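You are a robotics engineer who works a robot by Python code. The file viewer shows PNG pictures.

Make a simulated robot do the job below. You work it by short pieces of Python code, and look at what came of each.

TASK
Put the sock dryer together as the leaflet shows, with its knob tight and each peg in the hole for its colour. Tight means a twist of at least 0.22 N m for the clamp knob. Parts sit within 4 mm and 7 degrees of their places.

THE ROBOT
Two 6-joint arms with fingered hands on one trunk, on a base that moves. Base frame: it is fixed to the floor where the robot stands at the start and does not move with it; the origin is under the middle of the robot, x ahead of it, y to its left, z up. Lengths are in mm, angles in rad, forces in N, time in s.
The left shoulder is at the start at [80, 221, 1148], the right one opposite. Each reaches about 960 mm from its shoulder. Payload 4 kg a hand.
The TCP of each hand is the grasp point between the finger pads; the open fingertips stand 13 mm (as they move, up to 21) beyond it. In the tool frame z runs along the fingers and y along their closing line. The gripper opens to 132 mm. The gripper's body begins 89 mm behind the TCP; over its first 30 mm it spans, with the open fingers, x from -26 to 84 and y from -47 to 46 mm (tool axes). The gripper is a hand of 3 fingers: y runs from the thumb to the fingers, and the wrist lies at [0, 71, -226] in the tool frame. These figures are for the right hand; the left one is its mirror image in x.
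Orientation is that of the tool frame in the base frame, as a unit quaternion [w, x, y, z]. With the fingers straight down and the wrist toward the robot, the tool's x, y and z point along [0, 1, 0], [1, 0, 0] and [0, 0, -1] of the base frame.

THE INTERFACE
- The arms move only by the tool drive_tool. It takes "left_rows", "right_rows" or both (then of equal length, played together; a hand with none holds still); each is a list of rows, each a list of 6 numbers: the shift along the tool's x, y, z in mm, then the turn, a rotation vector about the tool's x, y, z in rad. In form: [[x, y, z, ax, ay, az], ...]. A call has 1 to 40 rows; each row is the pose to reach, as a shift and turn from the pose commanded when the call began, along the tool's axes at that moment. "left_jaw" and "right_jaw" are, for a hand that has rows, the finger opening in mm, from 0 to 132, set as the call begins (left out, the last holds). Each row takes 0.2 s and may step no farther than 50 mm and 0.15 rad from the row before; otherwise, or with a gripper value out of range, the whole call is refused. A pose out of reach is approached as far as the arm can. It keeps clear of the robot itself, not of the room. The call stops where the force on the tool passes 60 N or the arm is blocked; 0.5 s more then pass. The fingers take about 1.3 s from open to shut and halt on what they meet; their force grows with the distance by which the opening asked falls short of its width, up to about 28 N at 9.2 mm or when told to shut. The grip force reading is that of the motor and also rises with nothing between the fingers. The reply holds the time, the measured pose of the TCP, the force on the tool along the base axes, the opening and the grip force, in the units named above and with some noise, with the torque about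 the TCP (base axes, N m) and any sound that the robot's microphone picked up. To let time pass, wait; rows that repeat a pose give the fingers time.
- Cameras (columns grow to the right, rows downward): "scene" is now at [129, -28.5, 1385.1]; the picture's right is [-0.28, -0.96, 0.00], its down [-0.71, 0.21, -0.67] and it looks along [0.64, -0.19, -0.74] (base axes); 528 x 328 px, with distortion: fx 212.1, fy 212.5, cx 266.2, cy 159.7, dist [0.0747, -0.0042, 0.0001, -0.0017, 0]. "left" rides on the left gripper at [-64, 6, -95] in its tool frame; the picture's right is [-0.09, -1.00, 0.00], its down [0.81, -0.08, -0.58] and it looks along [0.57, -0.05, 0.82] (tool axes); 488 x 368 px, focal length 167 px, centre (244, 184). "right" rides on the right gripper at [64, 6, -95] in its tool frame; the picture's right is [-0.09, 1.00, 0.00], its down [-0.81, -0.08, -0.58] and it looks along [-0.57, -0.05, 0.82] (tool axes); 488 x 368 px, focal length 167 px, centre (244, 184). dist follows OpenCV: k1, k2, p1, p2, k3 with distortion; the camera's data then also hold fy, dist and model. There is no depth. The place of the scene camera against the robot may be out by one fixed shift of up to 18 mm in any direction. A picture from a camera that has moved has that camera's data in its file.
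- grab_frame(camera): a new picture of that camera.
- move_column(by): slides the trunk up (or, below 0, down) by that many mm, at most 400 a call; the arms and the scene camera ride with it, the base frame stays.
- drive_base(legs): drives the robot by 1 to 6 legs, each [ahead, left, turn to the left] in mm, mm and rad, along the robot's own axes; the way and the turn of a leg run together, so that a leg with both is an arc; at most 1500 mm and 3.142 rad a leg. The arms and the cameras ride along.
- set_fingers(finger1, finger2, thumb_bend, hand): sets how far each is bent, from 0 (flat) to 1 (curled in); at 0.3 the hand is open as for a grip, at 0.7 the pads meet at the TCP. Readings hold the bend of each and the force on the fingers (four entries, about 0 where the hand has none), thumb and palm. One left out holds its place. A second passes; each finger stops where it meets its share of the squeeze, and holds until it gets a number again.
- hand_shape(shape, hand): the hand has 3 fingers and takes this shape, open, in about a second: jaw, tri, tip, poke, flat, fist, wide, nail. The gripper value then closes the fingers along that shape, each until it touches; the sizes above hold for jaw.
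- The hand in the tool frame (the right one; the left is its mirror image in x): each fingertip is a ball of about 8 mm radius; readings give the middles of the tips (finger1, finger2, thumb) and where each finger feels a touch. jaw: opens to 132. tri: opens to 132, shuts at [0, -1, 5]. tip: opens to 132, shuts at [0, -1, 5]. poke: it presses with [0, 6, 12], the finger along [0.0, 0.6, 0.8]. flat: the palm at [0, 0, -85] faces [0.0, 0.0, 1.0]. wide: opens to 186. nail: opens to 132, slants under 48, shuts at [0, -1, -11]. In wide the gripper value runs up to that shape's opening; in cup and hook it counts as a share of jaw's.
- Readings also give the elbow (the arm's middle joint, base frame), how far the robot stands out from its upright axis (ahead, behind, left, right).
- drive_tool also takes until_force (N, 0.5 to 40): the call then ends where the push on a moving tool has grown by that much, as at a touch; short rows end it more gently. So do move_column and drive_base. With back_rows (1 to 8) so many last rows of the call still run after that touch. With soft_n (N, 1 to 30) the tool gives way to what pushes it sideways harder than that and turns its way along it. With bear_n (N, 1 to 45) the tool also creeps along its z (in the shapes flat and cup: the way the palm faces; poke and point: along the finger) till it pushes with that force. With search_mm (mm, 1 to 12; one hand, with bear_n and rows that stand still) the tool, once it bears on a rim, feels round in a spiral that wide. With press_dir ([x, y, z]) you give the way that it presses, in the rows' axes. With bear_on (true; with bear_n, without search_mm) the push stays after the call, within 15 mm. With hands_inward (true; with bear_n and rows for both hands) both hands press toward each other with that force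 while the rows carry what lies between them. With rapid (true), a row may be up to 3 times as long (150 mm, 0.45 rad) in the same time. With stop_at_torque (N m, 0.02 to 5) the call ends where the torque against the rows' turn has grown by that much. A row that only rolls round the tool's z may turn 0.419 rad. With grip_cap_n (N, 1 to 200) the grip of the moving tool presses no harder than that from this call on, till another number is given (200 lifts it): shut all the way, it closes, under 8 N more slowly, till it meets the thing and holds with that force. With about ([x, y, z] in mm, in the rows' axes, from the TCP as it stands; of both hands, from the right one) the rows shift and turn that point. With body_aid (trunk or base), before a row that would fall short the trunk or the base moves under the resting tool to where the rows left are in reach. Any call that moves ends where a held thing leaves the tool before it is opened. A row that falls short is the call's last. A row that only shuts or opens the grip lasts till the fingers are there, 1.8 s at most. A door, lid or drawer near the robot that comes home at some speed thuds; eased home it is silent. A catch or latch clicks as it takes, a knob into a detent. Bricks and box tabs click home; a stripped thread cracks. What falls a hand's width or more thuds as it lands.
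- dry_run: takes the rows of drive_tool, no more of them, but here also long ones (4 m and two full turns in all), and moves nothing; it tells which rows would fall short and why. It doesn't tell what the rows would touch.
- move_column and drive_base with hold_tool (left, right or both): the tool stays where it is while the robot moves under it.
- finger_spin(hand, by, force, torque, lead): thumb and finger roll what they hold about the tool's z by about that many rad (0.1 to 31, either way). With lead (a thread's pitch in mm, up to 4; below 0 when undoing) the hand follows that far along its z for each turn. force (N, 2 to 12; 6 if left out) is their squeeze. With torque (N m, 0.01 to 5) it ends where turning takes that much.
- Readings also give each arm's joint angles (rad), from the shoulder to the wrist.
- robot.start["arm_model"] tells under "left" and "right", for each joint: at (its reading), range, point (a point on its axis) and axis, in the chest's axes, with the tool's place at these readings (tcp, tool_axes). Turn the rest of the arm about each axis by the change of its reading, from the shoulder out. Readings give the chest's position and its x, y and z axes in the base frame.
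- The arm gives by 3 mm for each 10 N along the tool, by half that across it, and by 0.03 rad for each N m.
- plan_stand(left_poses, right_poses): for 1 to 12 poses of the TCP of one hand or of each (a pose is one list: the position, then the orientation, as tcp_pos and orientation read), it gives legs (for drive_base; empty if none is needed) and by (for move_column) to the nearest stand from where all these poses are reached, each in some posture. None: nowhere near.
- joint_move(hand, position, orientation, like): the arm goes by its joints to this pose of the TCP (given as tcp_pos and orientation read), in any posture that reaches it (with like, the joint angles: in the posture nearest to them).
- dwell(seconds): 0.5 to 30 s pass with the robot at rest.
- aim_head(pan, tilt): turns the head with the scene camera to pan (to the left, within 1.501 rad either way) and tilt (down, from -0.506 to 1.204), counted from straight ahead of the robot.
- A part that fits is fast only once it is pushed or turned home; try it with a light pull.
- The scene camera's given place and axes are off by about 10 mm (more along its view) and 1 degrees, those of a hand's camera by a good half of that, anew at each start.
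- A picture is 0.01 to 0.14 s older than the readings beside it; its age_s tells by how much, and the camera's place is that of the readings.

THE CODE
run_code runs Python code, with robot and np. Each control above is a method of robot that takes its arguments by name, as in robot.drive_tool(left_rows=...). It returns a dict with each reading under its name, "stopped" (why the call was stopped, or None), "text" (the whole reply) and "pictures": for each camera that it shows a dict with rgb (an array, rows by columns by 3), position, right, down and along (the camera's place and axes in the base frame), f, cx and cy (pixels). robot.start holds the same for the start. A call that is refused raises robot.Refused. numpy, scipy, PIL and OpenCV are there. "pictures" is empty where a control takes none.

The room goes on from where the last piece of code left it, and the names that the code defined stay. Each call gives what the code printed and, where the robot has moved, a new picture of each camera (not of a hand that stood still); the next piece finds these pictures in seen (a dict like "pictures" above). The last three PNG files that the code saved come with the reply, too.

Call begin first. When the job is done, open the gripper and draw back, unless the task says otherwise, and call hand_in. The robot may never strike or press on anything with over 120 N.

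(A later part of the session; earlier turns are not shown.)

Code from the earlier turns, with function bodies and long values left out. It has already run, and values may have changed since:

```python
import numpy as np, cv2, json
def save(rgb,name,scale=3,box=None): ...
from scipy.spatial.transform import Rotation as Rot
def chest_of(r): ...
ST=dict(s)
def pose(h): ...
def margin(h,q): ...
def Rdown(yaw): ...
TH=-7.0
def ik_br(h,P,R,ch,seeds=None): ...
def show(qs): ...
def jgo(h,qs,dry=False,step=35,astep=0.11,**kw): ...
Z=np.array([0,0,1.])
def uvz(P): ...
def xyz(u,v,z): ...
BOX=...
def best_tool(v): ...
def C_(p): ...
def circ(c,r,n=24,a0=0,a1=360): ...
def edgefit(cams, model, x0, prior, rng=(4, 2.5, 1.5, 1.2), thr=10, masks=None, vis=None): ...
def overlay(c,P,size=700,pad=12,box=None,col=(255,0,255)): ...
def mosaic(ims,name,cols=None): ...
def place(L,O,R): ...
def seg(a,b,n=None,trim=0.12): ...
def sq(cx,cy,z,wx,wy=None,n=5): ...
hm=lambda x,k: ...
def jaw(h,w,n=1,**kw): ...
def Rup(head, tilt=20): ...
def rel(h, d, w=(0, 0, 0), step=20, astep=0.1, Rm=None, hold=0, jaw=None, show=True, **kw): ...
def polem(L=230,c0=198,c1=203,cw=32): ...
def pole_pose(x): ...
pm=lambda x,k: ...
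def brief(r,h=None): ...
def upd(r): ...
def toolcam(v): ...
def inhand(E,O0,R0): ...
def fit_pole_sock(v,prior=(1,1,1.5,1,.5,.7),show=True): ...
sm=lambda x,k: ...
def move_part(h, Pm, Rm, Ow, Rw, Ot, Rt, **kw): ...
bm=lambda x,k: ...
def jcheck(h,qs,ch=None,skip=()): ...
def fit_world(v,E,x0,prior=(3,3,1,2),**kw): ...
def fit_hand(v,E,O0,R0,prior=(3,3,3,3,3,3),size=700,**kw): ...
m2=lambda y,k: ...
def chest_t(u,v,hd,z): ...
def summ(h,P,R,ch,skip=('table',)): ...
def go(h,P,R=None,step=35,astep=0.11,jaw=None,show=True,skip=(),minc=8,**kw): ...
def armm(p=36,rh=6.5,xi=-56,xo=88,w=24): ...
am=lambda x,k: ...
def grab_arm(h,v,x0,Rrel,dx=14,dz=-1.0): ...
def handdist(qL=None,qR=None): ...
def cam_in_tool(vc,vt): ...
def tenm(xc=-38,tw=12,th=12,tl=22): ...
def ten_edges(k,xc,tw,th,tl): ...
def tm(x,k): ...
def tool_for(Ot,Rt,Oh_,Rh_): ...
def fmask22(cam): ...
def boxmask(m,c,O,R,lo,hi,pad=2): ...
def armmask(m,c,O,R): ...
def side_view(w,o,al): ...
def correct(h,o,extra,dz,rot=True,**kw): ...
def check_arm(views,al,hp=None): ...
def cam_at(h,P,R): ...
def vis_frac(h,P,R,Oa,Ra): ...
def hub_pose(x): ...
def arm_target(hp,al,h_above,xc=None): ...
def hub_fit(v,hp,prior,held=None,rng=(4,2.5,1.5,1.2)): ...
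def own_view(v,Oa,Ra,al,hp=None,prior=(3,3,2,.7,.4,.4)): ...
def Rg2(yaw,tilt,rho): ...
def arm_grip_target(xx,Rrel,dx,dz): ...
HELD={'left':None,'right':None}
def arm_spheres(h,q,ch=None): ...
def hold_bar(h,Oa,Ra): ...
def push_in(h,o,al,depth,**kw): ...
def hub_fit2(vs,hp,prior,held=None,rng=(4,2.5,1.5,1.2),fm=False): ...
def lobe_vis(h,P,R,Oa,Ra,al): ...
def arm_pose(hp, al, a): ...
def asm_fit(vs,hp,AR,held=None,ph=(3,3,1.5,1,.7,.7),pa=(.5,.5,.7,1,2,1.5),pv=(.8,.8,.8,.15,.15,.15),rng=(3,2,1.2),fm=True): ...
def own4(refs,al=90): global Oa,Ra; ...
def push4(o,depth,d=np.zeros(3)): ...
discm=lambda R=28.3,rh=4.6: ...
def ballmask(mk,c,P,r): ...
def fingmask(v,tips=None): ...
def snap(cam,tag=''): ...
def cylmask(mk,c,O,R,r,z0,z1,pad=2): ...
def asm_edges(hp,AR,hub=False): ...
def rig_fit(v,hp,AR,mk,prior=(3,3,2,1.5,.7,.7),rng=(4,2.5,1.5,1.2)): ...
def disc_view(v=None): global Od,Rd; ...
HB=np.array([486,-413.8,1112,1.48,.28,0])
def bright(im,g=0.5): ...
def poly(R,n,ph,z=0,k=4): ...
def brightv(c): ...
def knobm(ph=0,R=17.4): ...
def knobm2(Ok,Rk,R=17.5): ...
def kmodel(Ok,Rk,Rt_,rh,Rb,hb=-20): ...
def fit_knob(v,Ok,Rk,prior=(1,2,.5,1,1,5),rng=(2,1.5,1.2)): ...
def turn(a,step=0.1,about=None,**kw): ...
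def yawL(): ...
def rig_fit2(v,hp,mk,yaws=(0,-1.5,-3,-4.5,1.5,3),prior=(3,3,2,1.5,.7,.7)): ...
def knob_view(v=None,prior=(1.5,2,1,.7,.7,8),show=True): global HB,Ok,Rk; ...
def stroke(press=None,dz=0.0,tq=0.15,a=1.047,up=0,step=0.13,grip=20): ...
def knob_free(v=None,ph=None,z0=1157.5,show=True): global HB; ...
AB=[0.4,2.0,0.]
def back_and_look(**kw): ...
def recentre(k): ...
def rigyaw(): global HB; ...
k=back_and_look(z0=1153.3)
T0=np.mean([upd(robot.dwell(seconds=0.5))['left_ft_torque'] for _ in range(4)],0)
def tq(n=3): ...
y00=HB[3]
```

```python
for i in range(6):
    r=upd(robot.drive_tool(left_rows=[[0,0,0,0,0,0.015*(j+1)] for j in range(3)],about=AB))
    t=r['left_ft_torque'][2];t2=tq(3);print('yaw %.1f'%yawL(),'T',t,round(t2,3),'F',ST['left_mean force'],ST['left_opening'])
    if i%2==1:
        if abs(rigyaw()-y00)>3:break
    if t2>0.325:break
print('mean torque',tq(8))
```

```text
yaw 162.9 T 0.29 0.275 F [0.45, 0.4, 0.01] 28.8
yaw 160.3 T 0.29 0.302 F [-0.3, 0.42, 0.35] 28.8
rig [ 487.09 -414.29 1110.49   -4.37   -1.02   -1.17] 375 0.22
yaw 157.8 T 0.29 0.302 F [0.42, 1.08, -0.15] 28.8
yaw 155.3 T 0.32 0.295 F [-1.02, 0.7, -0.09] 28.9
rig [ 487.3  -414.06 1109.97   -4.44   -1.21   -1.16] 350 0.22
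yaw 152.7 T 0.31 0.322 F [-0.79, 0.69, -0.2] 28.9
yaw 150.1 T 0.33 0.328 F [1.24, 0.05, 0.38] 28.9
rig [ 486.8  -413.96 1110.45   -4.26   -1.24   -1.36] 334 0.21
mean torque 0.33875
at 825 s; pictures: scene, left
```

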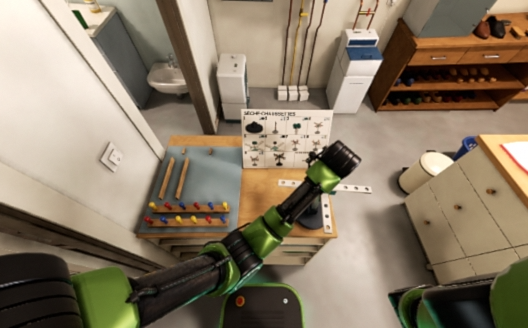

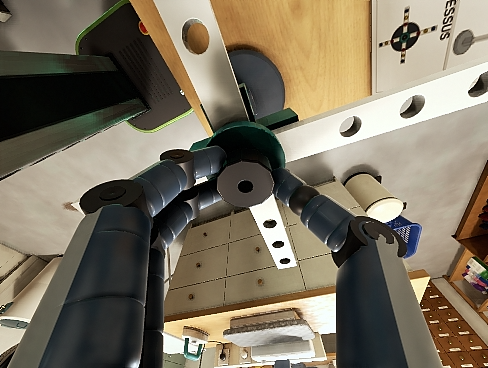

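```python
upd(robot.drive_tool(left_rows=[[0,0,0,0,0,-0.015*(j+1)] for j in range(3)],about=AB));print(ST['left_ft_torque'])
jaw('left',60,2)
rel('left',Z*55,step=10)
BOX['knob']=([467,-433,1130],[506,-395,1155])
va=snap('left','clamped')
go('left',xyz(486,-414,1205),Rdown(TH+182),skip=('knob',))
vb=snap('left','clamped')
go('left',xyz(486,-480,1215),Rdown(TH+182),skip=('knob',))
vc=snap('left','clamped')
AR0={a:np.array([0.9,0,0,0,0.3,0]) for a in (0,90,180,270)}
HB=np.array([486.8,-414,1112,-4.0,0,0])
def asm_fit2(vs,hp,AR,ph=(3,3,1.5,2,1,1),pa=(.6,.5,.7,1,1.5,1.5),pv=(.8,.8,.8,.15,.15,.15),rng=(4,3,2,1.2),extra=None):
    cs=[C_(v) for v in vs];als=list(AR);na=len(als)
    x0=np.r_[hp,np.concatenate([AR[a] for a in als]),np.zeros(6*len(vs))]
    mks=[]
    for v,c in zip(vs,cs):
        mk=fingmask(v);cylmask(mk,c,xyz(hp[0],hp[1],1154),np.eye(3),18,0,-20);cylmask(mk,c,xyz(hp[0],hp[1],1133),np.eye(3),29,0,-10)
        if extra:extra(mk,c)
        mks.append(mk)
    def tf(x,k,P):
        y=x[6+6*na+6*k:12+6*na+6*k];cp=cs[k]['position'];return (P-cp)@Rot.from_rotvec(np.radians(y[3:])).as_matrix().T+cp+y[:3]
    def m(x,k):
        P,T_=asm_edges(x[:6],{a:x[6+6*i:12+6*i] for i,a in enumerate(als)});return tf(x,k,P),T_
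    x,info=edgefit(cs,m,x0,np.r_[ph,np.tile(pa,na),np.tile(pv,len(vs))],rng=rng,thr=8,masks=mks)
    AR2={a:x[6+6*i:12+6*i] for i,a in enumerate(als)}
    print('hub',x[:6],info['n'],info['tot'],info['rms'])
    for a in als: print('  arm',a,AR2[a])
    print('  views',x[6+6*na:].reshape(-1,6))
    return dict(hp=x[:6],AR=AR2,ims=[overlay(c,m(x,k)[0],650,10) for k,c in enumerate(cs)])
A=asm_fit2([va,vb,vc],HB,AR0);mosaic(A['ims'],'a.png')
```

```text
[0.02, 0.0, 0.09]
l t 829.7 uvz [487.8, -415.4, 1202.3] F [-0.1, -0.1, 0.5] T [0.0, -0.01, 0.0] open 59.2 gf 0.0 ff [0.1, 0.0, 0.1, 0.1, 0.1, 0.0] J [-0.9, 0.52, 1.71, -0.26, -1.57, -2.82]
l t 831.7 uvz [485.5, -413.6, 1205.2] F [0.4, -0.6, 0.2] T [-0.04, -0.03, 0.0] open 59.2 gf 0.1 ff [0.1, 0.0, 0.0, 0.0, 0.0, 0.0] J [-0.95, 0.56, 1.63, -0.57, -1.73, -2.38]
l t 833.9 uvz [486.9, -482.0, 1213.6] F [0.5, 1.4, 0.3] T [-0.01, -0.03, 0.02] open 59.2 gf 0.0 ff [0.0, 0.0, 0.0, 0.0, 0.0, 0.0] J [-1.02, 0.72, 1.38, -0.6, -1.68, -2.28]
hub [ 486.27 -414.13 1110.94   -4.24    0.27    0.09] 1390 2160 0.15
  arm 0 [ 1.16  0.   -0.3   0.19 -0.14  0.23]
  arm 90 [ 1.02 -0.07  0.05  0.13  0.08  0.38]
  arm 180 [ 1.1  -0.08 -0.28 -0.49  0.15  0.3 ]
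  arm 270 [ 1.16 -0.13  0.3  -0.09 -0.22  0.33]
  views [[ 0.62  0.67  0.01  0.01 -0.01  0.02]
 [-0.28  0.04 -0.05  0.   -0.02  0.04]
 [-0.39 -0.71 -0.26 -0.01  0.03 -0.06]]
at 834 s; pictures: scene, left, a.png
```

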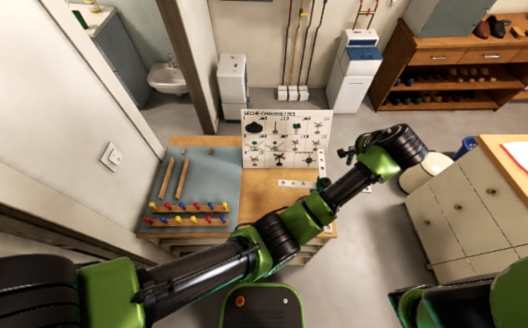

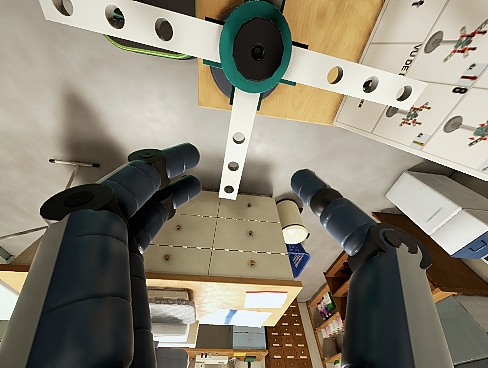

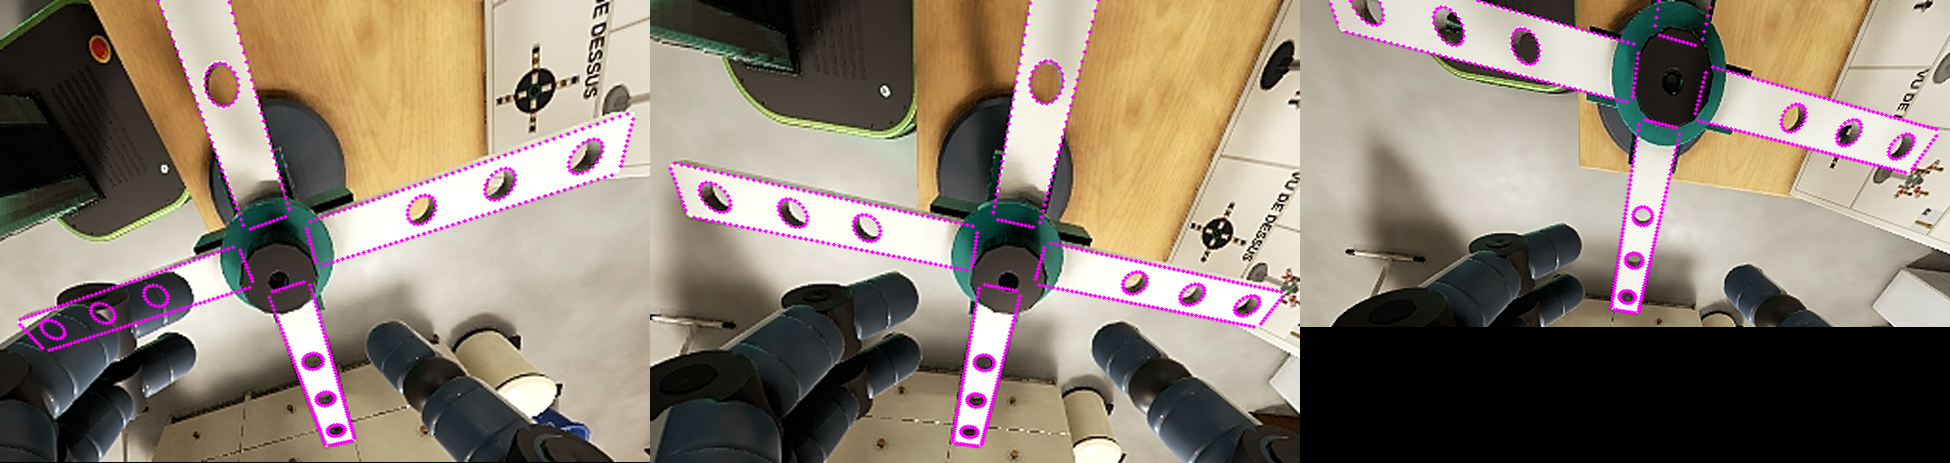

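```python
HB=A['hp'];AR=A['AR']
def hole(al,i,hp=None):
    O,R=arm_pose(HB if hp is None else hp,al,AR[al]);return O+R@[36*i,0,0],R
for k_ in ('arm0','arm90','arm180','arm270'):BOX.pop(k_)
for al in (0,90,180,270):
    pts=np.array([uvz(hole(al,0)[0]+hole(al,0)[1]@[x_,y_,0]) for x_ in(-56,88) for y_ in(-12,12)]);BOX['arm%d'%al]=([*pts.min(0)[:2]-3,1108],[*pts.max(0)[:2]+3,1124])
SK=('table','stud','pole','arm0','arm90','arm180','arm270','disc','knob','pegs')
chs=uvz(chest_of(ST)[0]);ch=chest_t(chs[0],chs[1],0,1583)
def yawscan(h,P,ch,st=10):
    out=[]
    for yaw in range(0,360,st):
        qs=[q for q in ik_br(h,P,Rdown(TH+yaw),ch) if margin(h,q)>0.02]
        if qs:out.append((yaw,round(float(qs[0][6]),1)))
    s=[];prev=None
    for y,j in out:
        if prev is None or y-prev[0]>st or abs(j-prev[1])>2:s.append([y,y,j,j])
        else:s[-1][1]=y;s[-1][3]=j
        prev=(y,j)
    return s
for al in (0,90,180,270):
    for i in (0,2):
        P=hole(al,i)[0];print(al,i,uvz(P).round(0),'L',yawscan('left',P+Z*70,ch),'R',yawscan('right',P+Z*70,ch))
```

```text
0 0 [ 560. -420. 1121.] L [[40, 120, 1.6, 2.9], [150, 240, -2.9, -1.5]] R [[110, 170, -2.1, -3.0], [200, 250, 2.8, 2.2]]
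0 2 [ 632. -425. 1121.] L [[50, 130, 1.5, 2.9], [150, 230, -2.9, -1.5]] R [[100, 170, -2.0, -3.0], [200, 260, 2.8, 2.0]]
90 0 [ 492. -340. 1121.] L [[60, 120, 2.0, 2.9], [150, 210, -2.9, -2.1]] R [[130, 180, -2.3, -2.9], [210, 250, 2.9, 2.3]]
90 2 [ 496. -268. 1122.] L [[70, 130, 2.1, 2.9], [160, 220, -2.9, -2.1]] R [[140, 190, -2.3, -3.0], [220, 270, 2.9, 2.2]]
180 0 [ 412. -409. 1121.] L [[50, 110, 2.0, 2.9], [140, 200, -2.9, -2.1]] R [[130, 170, -2.4, -2.9], [200, 240, 2.9, 2.3]]
180 2 [ 341. -404. 1121.] L [[50, 100, 2.2, 2.8], [130, 190, -3.0, -2.1]] R []
270 0 [ 481. -488. 1121.] L [[30, 110, 1.6, 2.8], [140, 230, -2.9, -1.5]] R [[110, 160, -2.3, -3.0], [190, 230, 2.8, 2.3]]
270 2 [ 476. -560. 1121.] L [[30, 110, 1.5, 2.9], [140, 220, -2.8, -1.4]] R [[100, 140, -2.3, -2.8], [180, 220, 2.8, 2.3]]
at 834 s; pictures: none, as the robot has not moved
```

```python
for u in (432,492):
    for v_ in (-32,88,268):
        print(u,v_,yawscan('left',xyz(u,v_,935),ch),'| lifted',yawscan('left',xyz(u,v_,995),ch))
```

```text
432 -32 [[50, 160, 1.0, 2.8], [180, 290, -2.9, -1.0]] | lifted [[70, 160, 1.4, 2.8], [180, 270, -2.9, -1.4]]
432 88 [[80, 180, 1.1, 2.8], [200, 310, -2.9, -1.0]] | lifted [[90, 180, 1.3, 2.8], [200, 290, -2.9, -1.4]]
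432 268 [[90, 210, 0.9, 2.9], [230, 340, -2.8, -1.0]] | lifted [[110, 210, 1.3, 3.0], [230, 320, -2.8, -1.4]]
492 -32 [[50, 160, 1.0, 2.8], [180, 300, -2.9, -0.9]] | lifted [[70, 160, 1.3, 2.8], [180, 280, -3.0, -1.3]]
492 88 [[70, 180, 1.0, 2.8], [200, 310, -2.9, -1.0]] | lifted [[90, 180, 1.4, 2.9], [200, 300, -2.9, -1.3]]
492 268 [[70, 200, 0.6, 2.8], [220, 350, -3.0, -0.7]] | lifted [[100, 200, 1.2, 2.8], [220, 330, -3.0, -1.1]]
at 834 s; pictures: none, as the robot has not moved
```

```python
r=upd(robot.move_column(by=22));ch=chest_of(ST)
def ikb(P,yaw,br,h='left'):
    R=Rdown(TH+yaw) if np.isscalar(yaw) else yaw
    qs=[q for q in ik_br(h,P,R,chest_of(ST)) if np.sign(q[6])==br and q[5]<0]
    return qs[0] if qs else None
qa=ikb(xyz(500,-230,1235),200,-1);qb=ikb(xyz(520,30,1080),235,-1);qc=ikb(xyz(492,148,1000),255,-1)
print(qa,qb,qc)
W=[qa,qb,qc];jgo('left',W,dry=True);print(jcheck('left',W))
```

```text
[-0.69  0.35  0.    2.03 -0.63 -1.91 -2.46] [-0.12  0.03  0.    1.95 -0.6  -1.6  -2.19] [ 0.16 -0.02  0.    1.76 -0.63 -1.44 -2.01]
n 22 min [ 439. -506. 1000.] max [ 527.   87. 1235.] end [ 506.   87. 1000.]
{'table': (111, 'held'), 'pegs': (29, 'held'), 'wall': (91, 'knuckle'), 'switch': (92, 'knuckle'), 'pole': (92, 'held'), 'stud': (58, 'held'), 'disc': (71, 'held'), 'knob': (51, 'held'), 'arm0': (82, 'held'), 'arm90': (72, 'tip'), 'arm180': (84, 'tip'), 'arm270': (82, 'held')}
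at 836 s; pictures: scene, right, left
```

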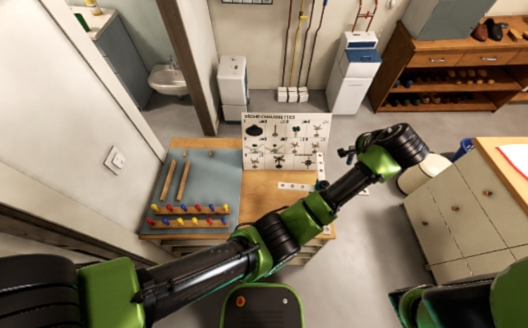

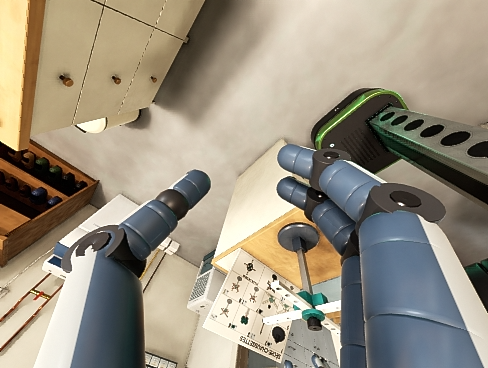

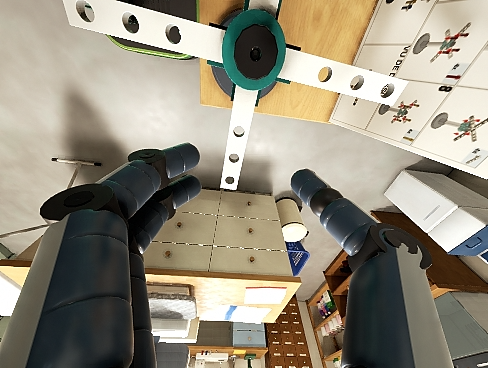

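```python
HELD['left']=None
jaw('left',40,1)
jgo('left',W)
vp1=snap('left','pegs')
go('left',xyz(492,208,975),Rdown(TH+265))
vp2=snap('left','pegs')
save(vp1['rgb'],'a.png',3);save(vp2['rgb'],'b.png',3)
```

```text
n 22 min [ 439. -504. 1000.] max [ 527.   87. 1235.] end [ 506.   87. 1000.]
l t 843.4 uvz [492.4, 147.5, 997.4] F [-0.6, -0.2, -0.2] T [-0.02, 0.01, 0.01] open 39.9 gf 0.1 ff [0.1, 0.0, 0.0, 0.1, 0.0, 0.0] J [0.16, -0.02, 1.76, -0.63, -1.44, -2.01]
PLAN (True, 0.57, [0.3, 0.04, 0.0, 1.62, -0.65, -1.4, -1.93], {'table': (89, 'tip'), 'pegs': (7, 'tip'), 'wall': (35, 'knuckle'), 'switch': (58, 'palm')})
Traceback (most recent call last):
  File "code183", line 5, in <module>
    go('left',xyz(492,208,975),Rdown(TH+265))
    ~~^^^^^^^^^^^^^^^^^^^^^^^^^^^^^^^^^^^^^^^
  File "code83", line 6, in go
    if not o[0] or bad: print('PLAN',o);raise RuntimeError('plan')
                                        ^^^^^^^^^^^^^^^^^^^^^^^^^^
RuntimeError: plan
at 844 s; pictures: scene, left
```

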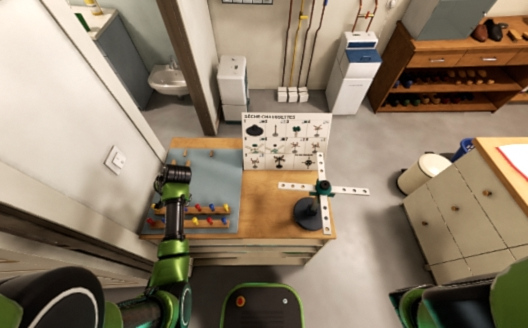

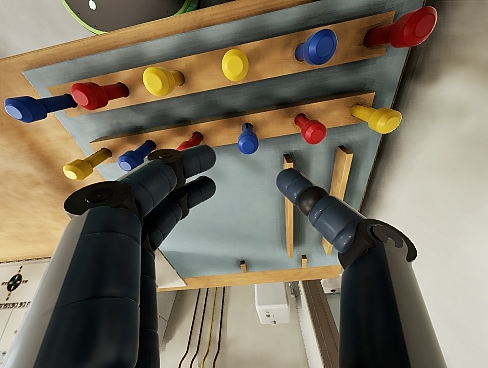

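```python
go('left',xyz(492,208,980),Rdown(TH+265))
vp2=snap('left','pegs')
save(vp1['rgb'],'a.png',4,(0,0,488,200));save(vp2['rgb'],'b.png',4,(0,0,488,220))
```

```text
l t 844.9 uvz [492.8, 207.6, 980.6] F [-1.0, -0.6, -0.3] T [0.02, 0.02, 0.04] open 39.9 gf 0.0 ff [0.0, 0.0, 0.0, 0.1, 0.0, 0.0] J [0.3, 0.04, 1.64, -0.65, -1.42, -1.93]
at 845 s; pictures: scene, left, a.png, b.png
```

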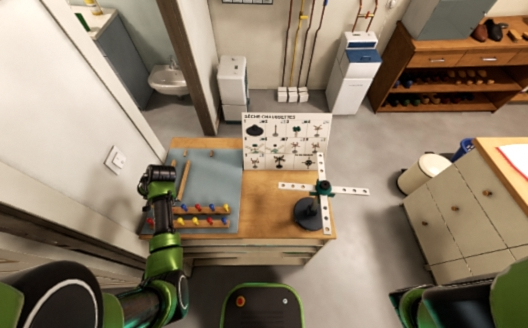

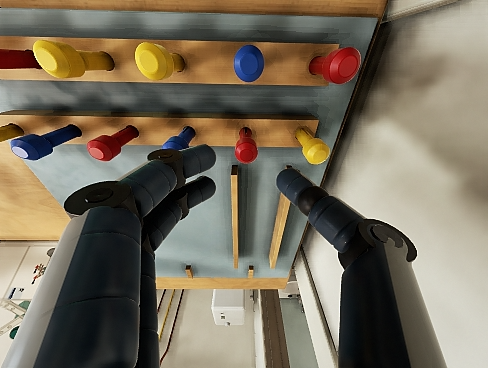

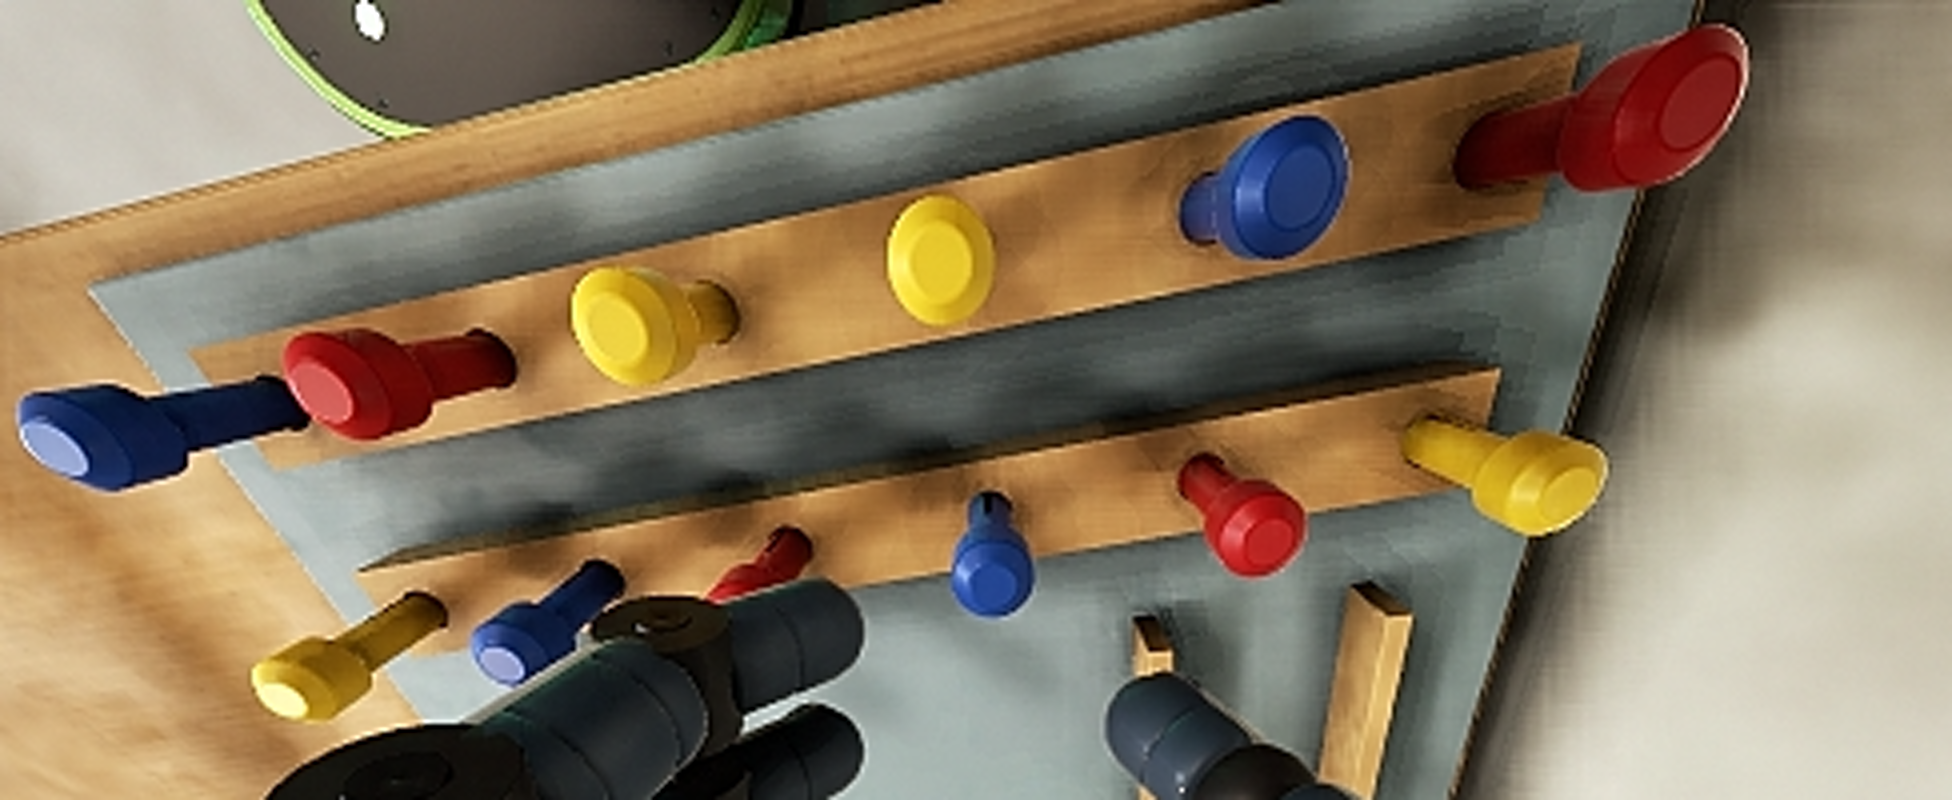

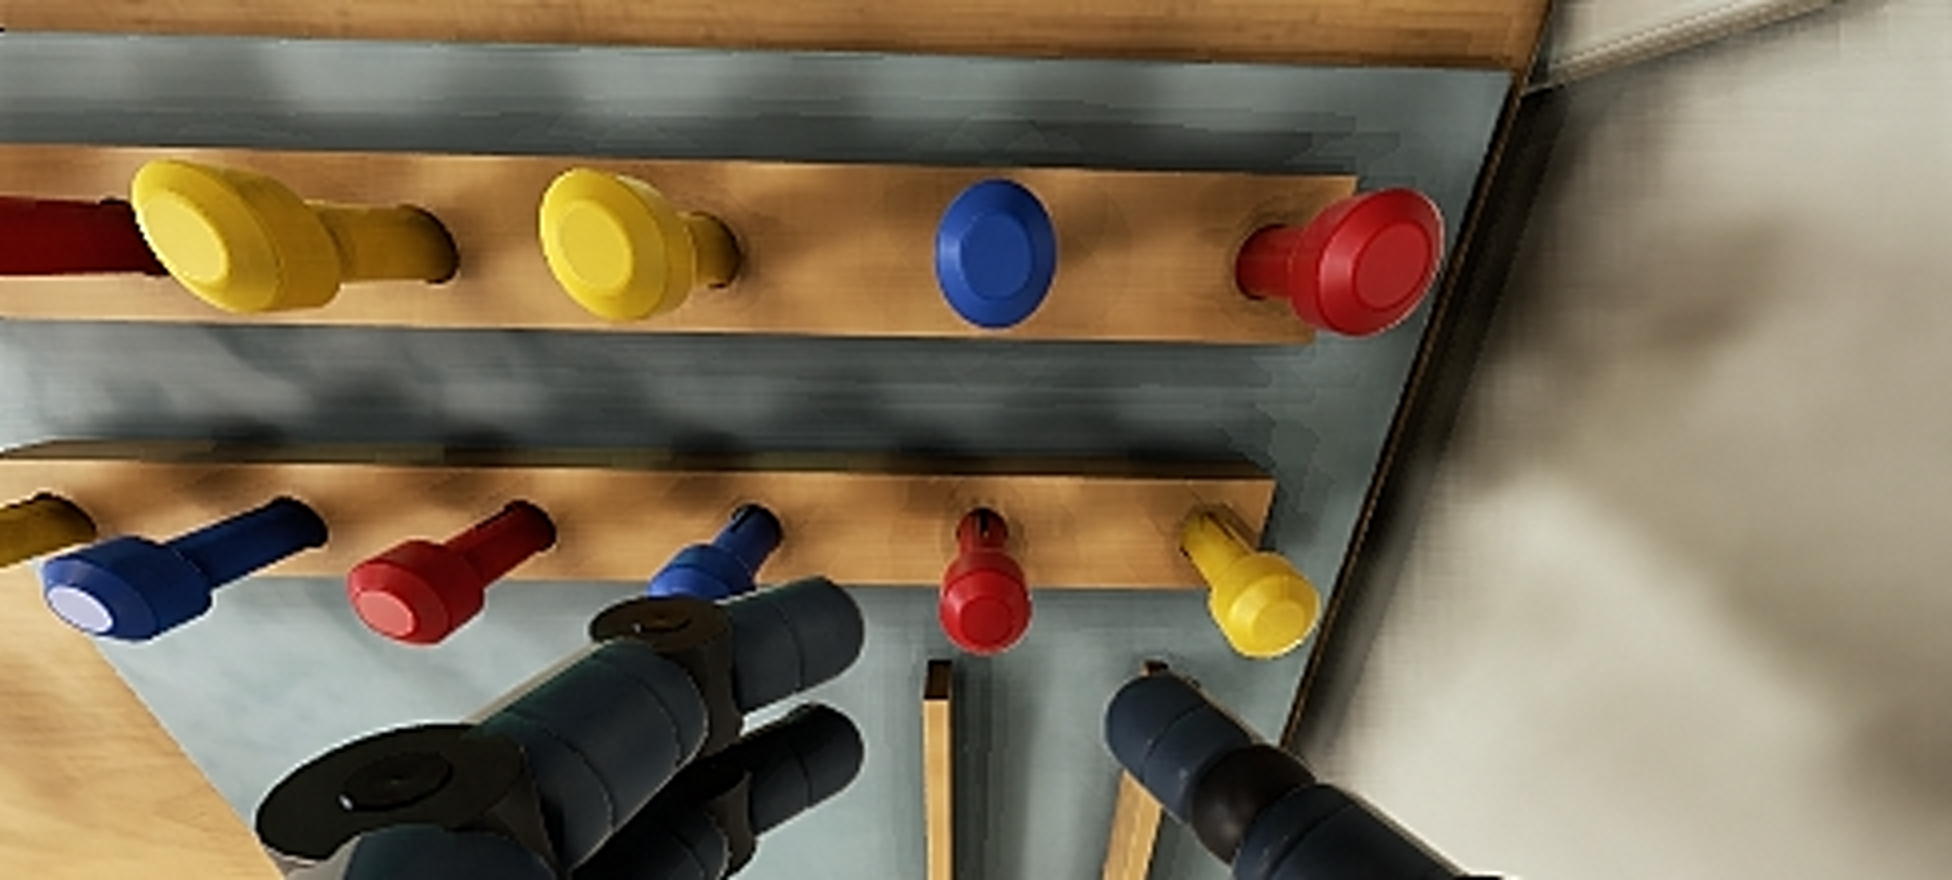

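```python
def pegE(O,R,cp,D,zs=None,tip=None):
    # D: r0,R,c,L,rs ; local z up; origin top centre; returns local edges for camera at cp
    r0,Rh,c_,L,rs=D;cl=R.T@(cp-O);a0=np.degrees(np.arctan2(cl[1],cl[0]));rho=np.hypot(cl[0],cl[1])
    E=[circ((0,0,0),r0,16),circ((0,0,-c_),Rh,28)]
    if rho>Rh+12:
        b=np.degrees(np.arccos(Rh/rho))
        for s_ in(-1,1):
            a=np.radians(a0+s_*b);E.append(seg((Rh*np.cos(a),Rh*np.sin(a),-c_),(Rh*np.cos(a),Rh*np.sin(a),-L),5))
        E.append(circ((0,0,-L),Rh,12,a0-b+8,a0+b-8))
        if zs is not None:
            b=np.degrees(np.arccos(rs/rho))
            for s_ in(-1,1):
                a=np.radians(a0+s_*b);E.append(seg((rs*np.cos(a),rs*np.sin(a),zs[0]),(rs*np.cos(a),rs*np.sin(a),zs[1]),10,.03))
            if tip is not None:E.append(circ((0,0,tip[0]),tip[1],9,a0-55,a0+55))
    return E
def axR(t): return Rot.from_rotvec(np.radians([t[0],t[1],0])).as_matrix()
cs=[C_(vp1),C_(vp2)];ims=[]
for (u,v_) in ((492,208),(492,268),(492,28),(432,88),(432,268)):
    O0=xyz(u,v_,941)
    def m(x,k):
        O=O0+x[:3]+(x[10:13] if k else 0);R=axR(x[3:5]);cp=cs[k]['position'];cl=cp-O0
        far=np.hypot(*cl[:2])/(cl[2]+20)
        E=pegE(O0,np.eye(3),cp,x[5:10],(-min(42,18+9/far),-44) if far>0.38 else None);return place(E,O,R)
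    x,info=edgefit(cs,m,[0,0,0,0,0,5.5,9,3.5,16,6,0,0,0],[3,3,2,2,2,1,1,2,3,1,.7,.7,.7],rng=(3,2,1.5,1.2),thr=6);print((u,v_),uvz(O0+x[:3]),x[3:],info['n'],info['tot'],info['rms'])
    ims+=[overlay(c,m(x,k)[0],380,6) for k,c in enumerate(cs)]
mosaic(ims[0::2]+ims[1::2],'a.png',5)
```

```text
(492, 208) [492.8  207.64 942.01] [-0.51  0.9   5.68  9.05  3.59 16.54  5.62  0.46 -0.28  0.23] 168 172 0.2
(492, 268) [492.68 267.63 943.01] [-0.04  0.21  5.72  9.51  4.13 16.17  6.05  0.58 -0.67  0.03] 163 172 0.18
(492, 28) [492.65  27.17 941.64] [ 0.23  0.01  4.85  9.24  3.41 16.2   5.83  0.36 -0.05  0.19] 170 172 0.19
(432, 88) [432.38  87.3  941.92] [ 1.27 -0.92  5.68  9.38  3.68 15.98  5.41  0.6  -0.31  0.02] 167 172 0.2
(432, 268) [432.95 268.1  942.48] [-0.56  0.17  5.44  9.35  3.89 16.28  5.62  0.44 -0.54 -0.01] 172 172 0.23
at 845 s; pictures: a.png
```

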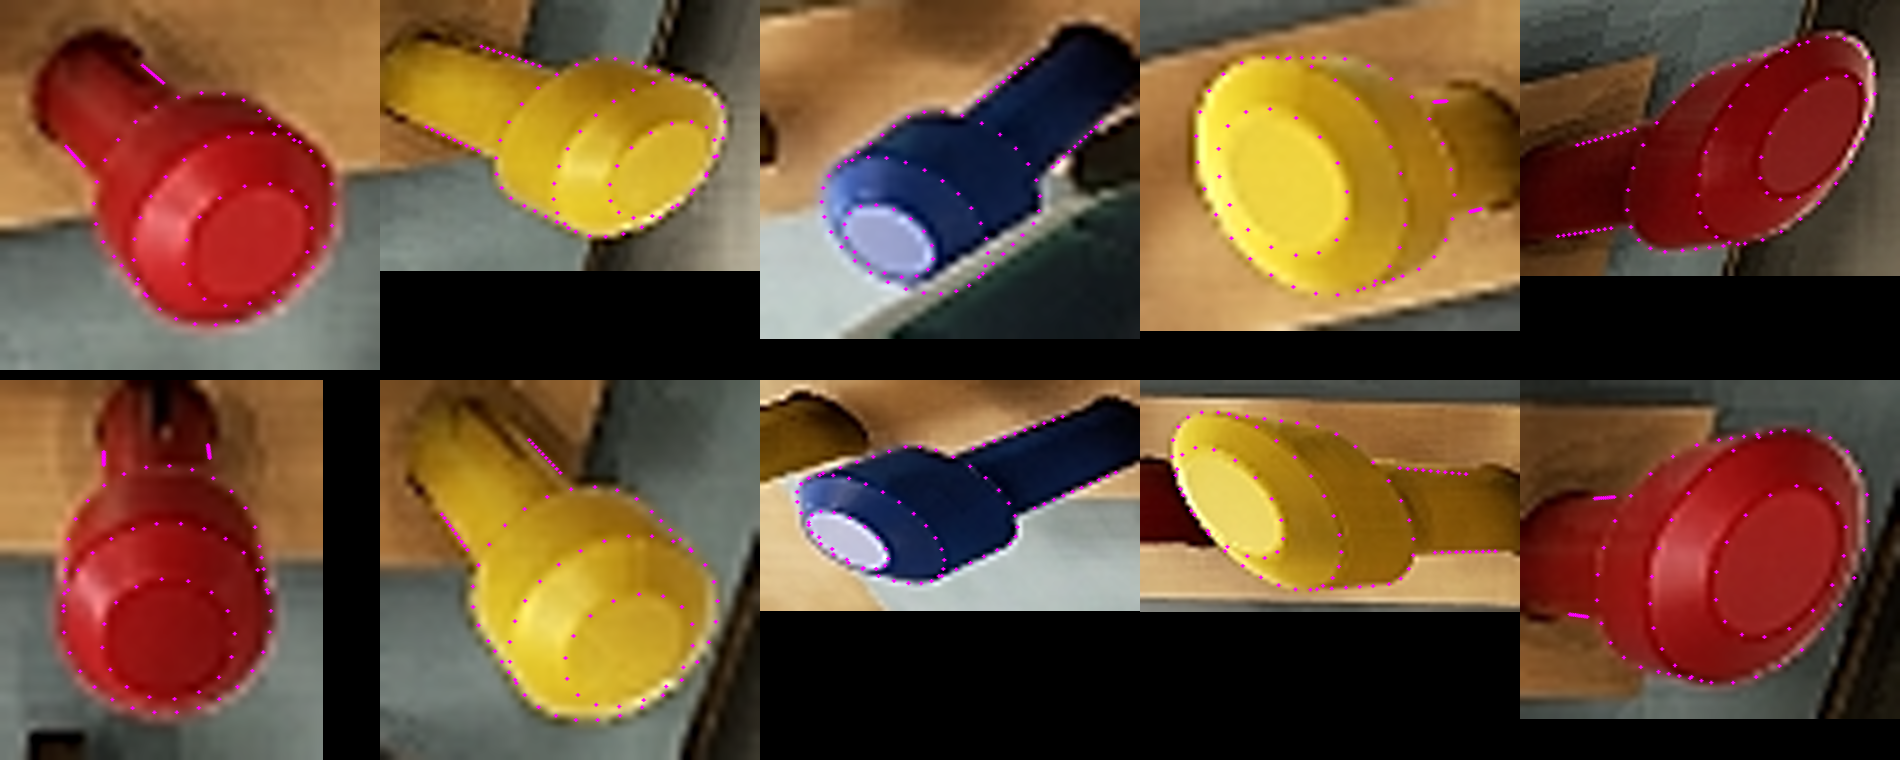

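```python
PD=[5.5,9.25,3.8,16.2,5.7]
def peg_world(v,O0,prior=(3,3,1,1.5,1.5),zs=None):
    c=C_(v);E=pegE(O0,np.eye(3),c['position'],PD,zs);m=lambda x,k: place(E,O0+x[:3],axR(x[3:5]))
    x,info=edgefit([c],m,np.zeros(5),prior,rng=(4,2.5,1.5,1.2),thr=6);print('peg',uvz(O0+x[:3]),x[3:],info['n'],info['tot'],info['rms'])
    return O0+x[:3],axR(x[3:5]),overlay(c,m(x,0)[0],450,14),info
O1,R1,im1,_=peg_world(vp2,xyz(492.7,207.7,942))
Pm,Rm=best_tool(vp2);Rt=Rdown(TH+265)
GO=np.array([0.2,2.4,-2.5])   # peg top in the tool frame
rel('left',O1-Rt@GO-Pm+Z*14,Rot.from_matrix(Rt@Rm.T).as_rotvec(),Rm=Rm,step=10)
rel('left',-Z*14,step=3,until_force=2)
vp3=snap('left','peg');O2,R2,im2,_=peg_world(vp3,O1,prior=(2,2,.7,1.5,1.5),zs=(-34,-46));Pm,Rm=best_tool(vp3);print('in tool',Rm.T@(O2-Pm))
mosaic([im1,im2],'a.png')
```

```text
peg [493.75 207.31 941.91] [-0.1   0.44] 64 66 0.24
l t 846.5 uvz [492.7, 209.5, 953.3] F [0.2, 0.8, 0.4] T [0.0, 0.01, 0.02] open 39.9 gf 0.1 ff [0.0, 0.0, 0.0, 0.0, 0.0, 0.0] J [0.3, 0.05, 1.56, -0.65, -1.35, -1.9]
l t 847.9 uvz [492.3, 209.9, 940.0] F [-0.2, -0.5, 0.5] T [0.01, 0.0, -0.01] open 39.9 gf 0.1 ff [0.0, 0.0, 0.0, 0.0, 0.1, 0.0] J [0.3, 0.05, 1.51, -0.65, -1.31, -1.88]
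peg [493.42 207.06 942.33] [0.17 0.6 ] 86 86 0.2
in tool [ 0.96  1.92 -2.96]
at 848 s; pictures: scene, left, a.png
```

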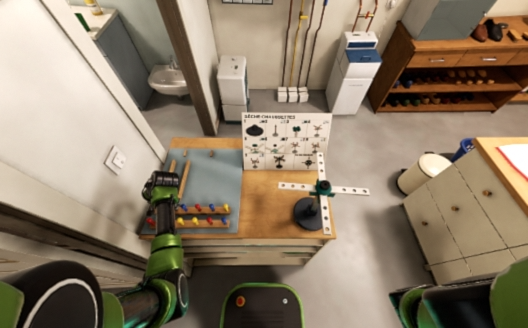

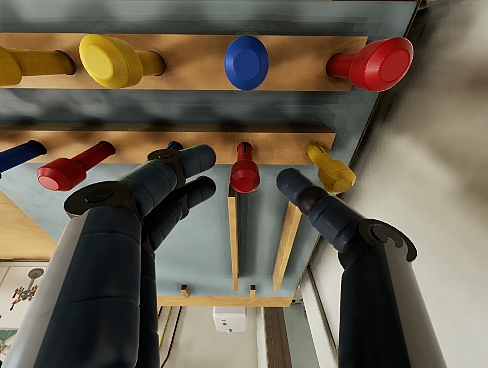

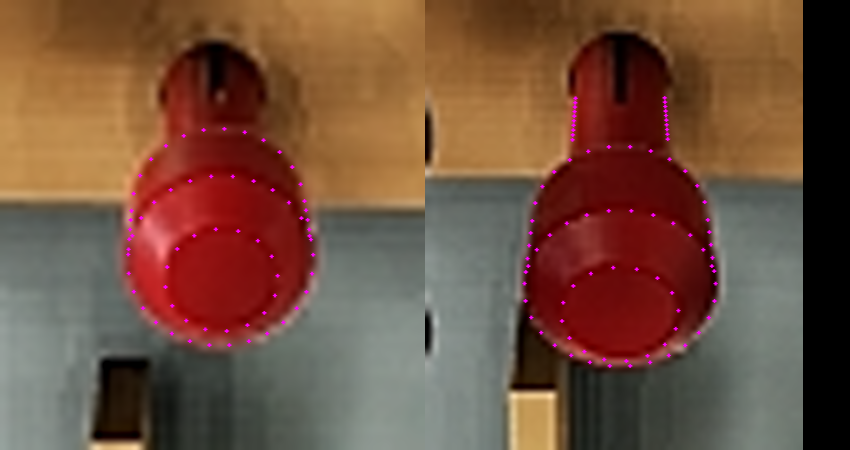

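```python
d=O2-Rt@GO-Pm;rel('left',d,Rm=Rm)
r=jaw('left',0,2,grip_cap_n=14);brief(r,'left');print(ST['left_fingertips'],ST.get('left_touch'))
r=rel('left',Z*24,step=3,until_force=4)
if not r['stopped']: r=rel('left',Z*40,step=8)
vp4=snap('left','peghold');save(vp4['rgb'],'a.png',8,(180,110,310,220))
```

```text
l t 849.2 uvz [493.8, 210.6, 939.0] F [0.7, -0.6, -0.1] T [-0.08, -0.01, -0.05] open 39.9 gf 0.0 ff [0.1, 0.0, 0.1, 0.0, 0.0, 0.0] J [0.3, 0.06, 1.51, -0.65, -1.31, -1.88]
l t 851.2 uvz [493.7, 210.4, 938.7] F [-0.4, -0.2, -0.2] T [-0.02, 0.0, 0.02] open 9.7 gf 9.6 ff [6.7, 3.5, 0.0, 0.0, 9.6, 0.0] J [0.3, 0.06, 1.51, -0.65, -1.31, -1.88]
[[-12.1, 14.0, 6.3], [11.5, 10.7, 5.0], [0.4, -13.8, 3.8]] [[-7.9, 9.6, 4.8], [6.8, 7.6, 4.8], [-0.7, -6.1, 3.8]]
l t 853.4 uvz [493.7, 210.8, 965.0] F [1.5, -0.3, 0.2] T [-0.01, -0.03, -0.01] open 9.8 gf 9.2 ff [6.8, 4.1, 0.0, 0.0, 10.0, 0.0] J [0.3, 0.05, 1.59, -0.64, -1.37, -1.92]
l t 854.8 uvz [493.6, 210.1, 1004.1] F [0.5, -0.6, 0.4] T [-0.02, 0.03, -0.02] open 9.8 gf 9.4 ff [6.9, 4.2, 0.0, 0.1, 9.9, 0.0] J [0.3, 0.05, 1.7, -0.63, -1.46, -1.99]
at 855 s; pictures: scene, left, a.png
```

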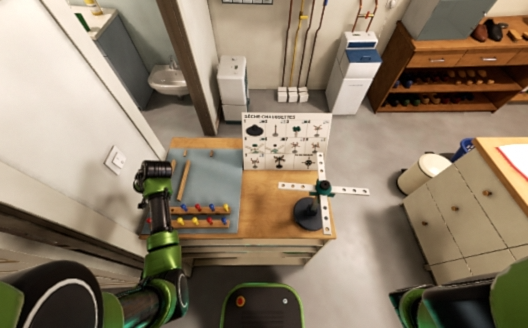

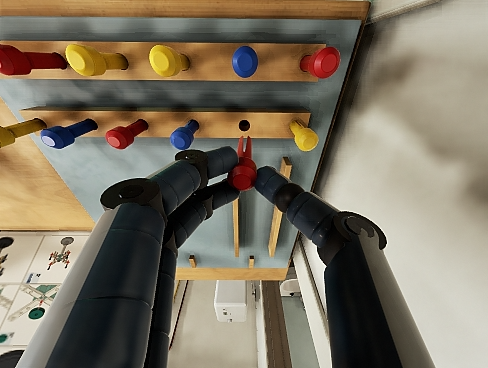

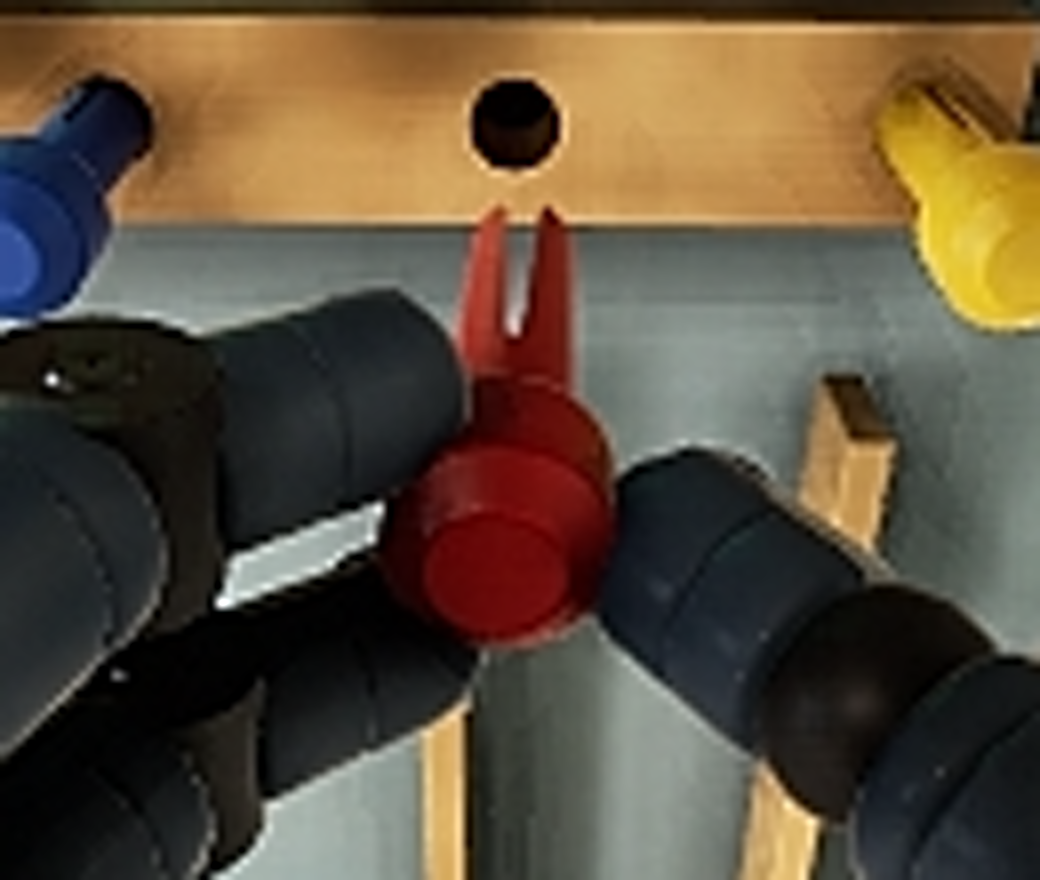

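```python
def peg_hand(v,O0,t0=(0,0),prior=(2,2,.7,2.5,2.5),rng=(3,2,1.5,1.2),size=600):
    c=toolcam(v);RF=np.diag([1.,-1,-1]);mk=np.full((368,488),255,np.uint8)
    for t in np.array(v['tips']):
        if t[0]<-5: ballmask(mk,c,t,8.8)
    E=pegE(O0,RF,c['position'],PD,(-36,-56));m=lambda x,k: place(E,O0+x[:3],axR(x[3:5])@RF)
    x,info=edgefit([c],m,np.r_[0,0,0,t0],prior,rng=rng,thr=6,masks=[mk]);R=axR(x[3:5])@RF
    print('peg in hand',O0+x[:3],'tilt',x[3:],info)
    P=np.vstack([m(x,0)[0],O0+x[:3]+R@[0,0,-60],O0+x[:3]+R@[0,0,-66],O0+x[:3]+R@[0,0,-72]])
    return O0+x[:3],x[3:5],R,overlay(c,P,size,8)
Op,tp,Rp,im=peg_hand(vp4,np.array([-1.5,2.5,-3.]),size=900);mosaic([im],'a.png')
```

```text
peg in hand [-1.07  3.88 -3.  ] tilt [2.24 1.06] {'n': 63, 'tot': 86, 'rms': 0.21, 'sd': [0.33, 0.11, 0.51, 0.2, 0.95]}
at 855 s; pictures: a.png
```

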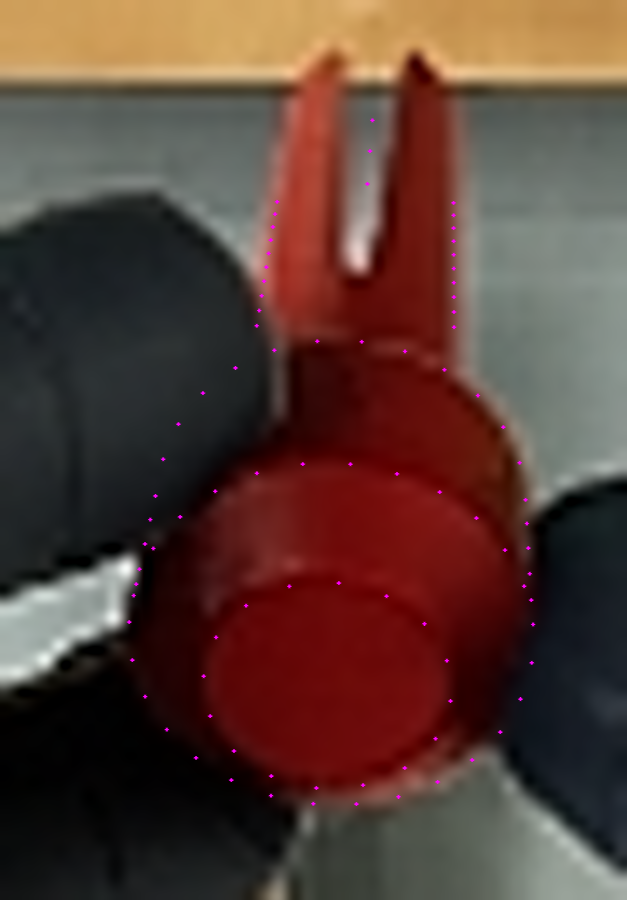

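```python
PL=72.
def hold_peg(Op,Rp): HELD['left']=[(Op+Rp@[0,0,-z_],7.5) for z_ in (8,22,36,50,66)]
def ik_soft(P,R,br,mg=0.05):
    if np.isscalar(R):R=Rdown(TH+R)
    ch=chest_of(ST);sh=ch[0]+ch[1]@[80,221,0];o=P-sh;o[2]=0;o/=np.linalg.norm(o);ax=np.cross(o,Z)
    for t in (0,4,8,12,16,20,25,30):
        R2=Rot.from_rotvec(ax*np.radians(t)).as_matrix()@R
        qs=[q for q in ik_br('left',P,R2,ch) if np.sign(q[6])==br and q[5]<0 and margin('left',q)>mg]
        if qs:return qs[0]
    raise RuntimeError('no ik %s'%uvz(P))
def peg_tool(Ph,axis,yaw,Op,Rp,h):
    # tool pose with the peg's axis along 'axis' and its tip h above Ph
    R0=Rdown(TH+yaw);a=R0@Rp[:,2];w=np.cross(a,axis);R=Rot.from_rotvec(w).as_matrix()@R0
    return Ph+axis*(h+PL)-R@Op,R
YAW={0:86,180:86,90:176,270:176};BR={0:1,180:1,90:-1,270:-1}
def transfer_wps(al,i,yaw_pick):
    Ph,Rh=hole(al,i);P,R=peg_tool(Ph,Rh[:,2],YAW[al],Op,Rp,22);br=BR[al]
    p0=uvz(pose('left')[0]);ym=235 if br<0 else 125;ye=200 if br<0 else 105
    W=[]
    if p0[1]>120:W.append(ik_soft(xyz(p0[0]+15,p0[1]-70,1060),(yaw_pick+ym)/2+(10 if br<0 else 0),br))
    W+=[ik_soft(xyz(520,min(p0[1]-20,20),1150),ym,br),ik_soft(xyz(520,-170,1245),ye,br),ik_soft(P+Z*28,R,br),ik_soft(P,R,br,0.01)]
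    return W,P,R
hold_peg(Op,Rp)
W,P,R=transfer_wps(90,0,265);print(show(W));jgo('left',W,dry=True);print(jcheck('left',W))
```

```text
[[0.13, 0.06, 1.85, -0.66, -1.65, -2.01], [-0.16, 0.1, 2.08, -0.63, -1.78, -2.29], [-0.55, 0.33, 2.1, -0.56, -1.89, -2.57], [-0.83, 0.49, 1.81, -0.46, -1.79, -2.61], [-0.83, 0.45, 1.79, -0.45, -1.72, -2.58]]
n 21 min [ 450. -400. 1027.] max [ 527.  121. 1245.] end [ 450. -400. 1212.]
{'table': (94, 'held'), 'pegs': (12, 'held'), 'wall': (67, 'knuckle'), 'switch': (60, 'knuckle'), 'pole': (37, 'held'), 'stud': (60, 'held'), 'disc': (40, 'held'), 'knob': (47, 'held'), 'arm0': (58, 'held'), 'arm90': (18, 'held'), 'arm180': (50, 'held'), 'arm270': (84, 'held')}
at 855 s; pictures: none, as the robot has not moved
```

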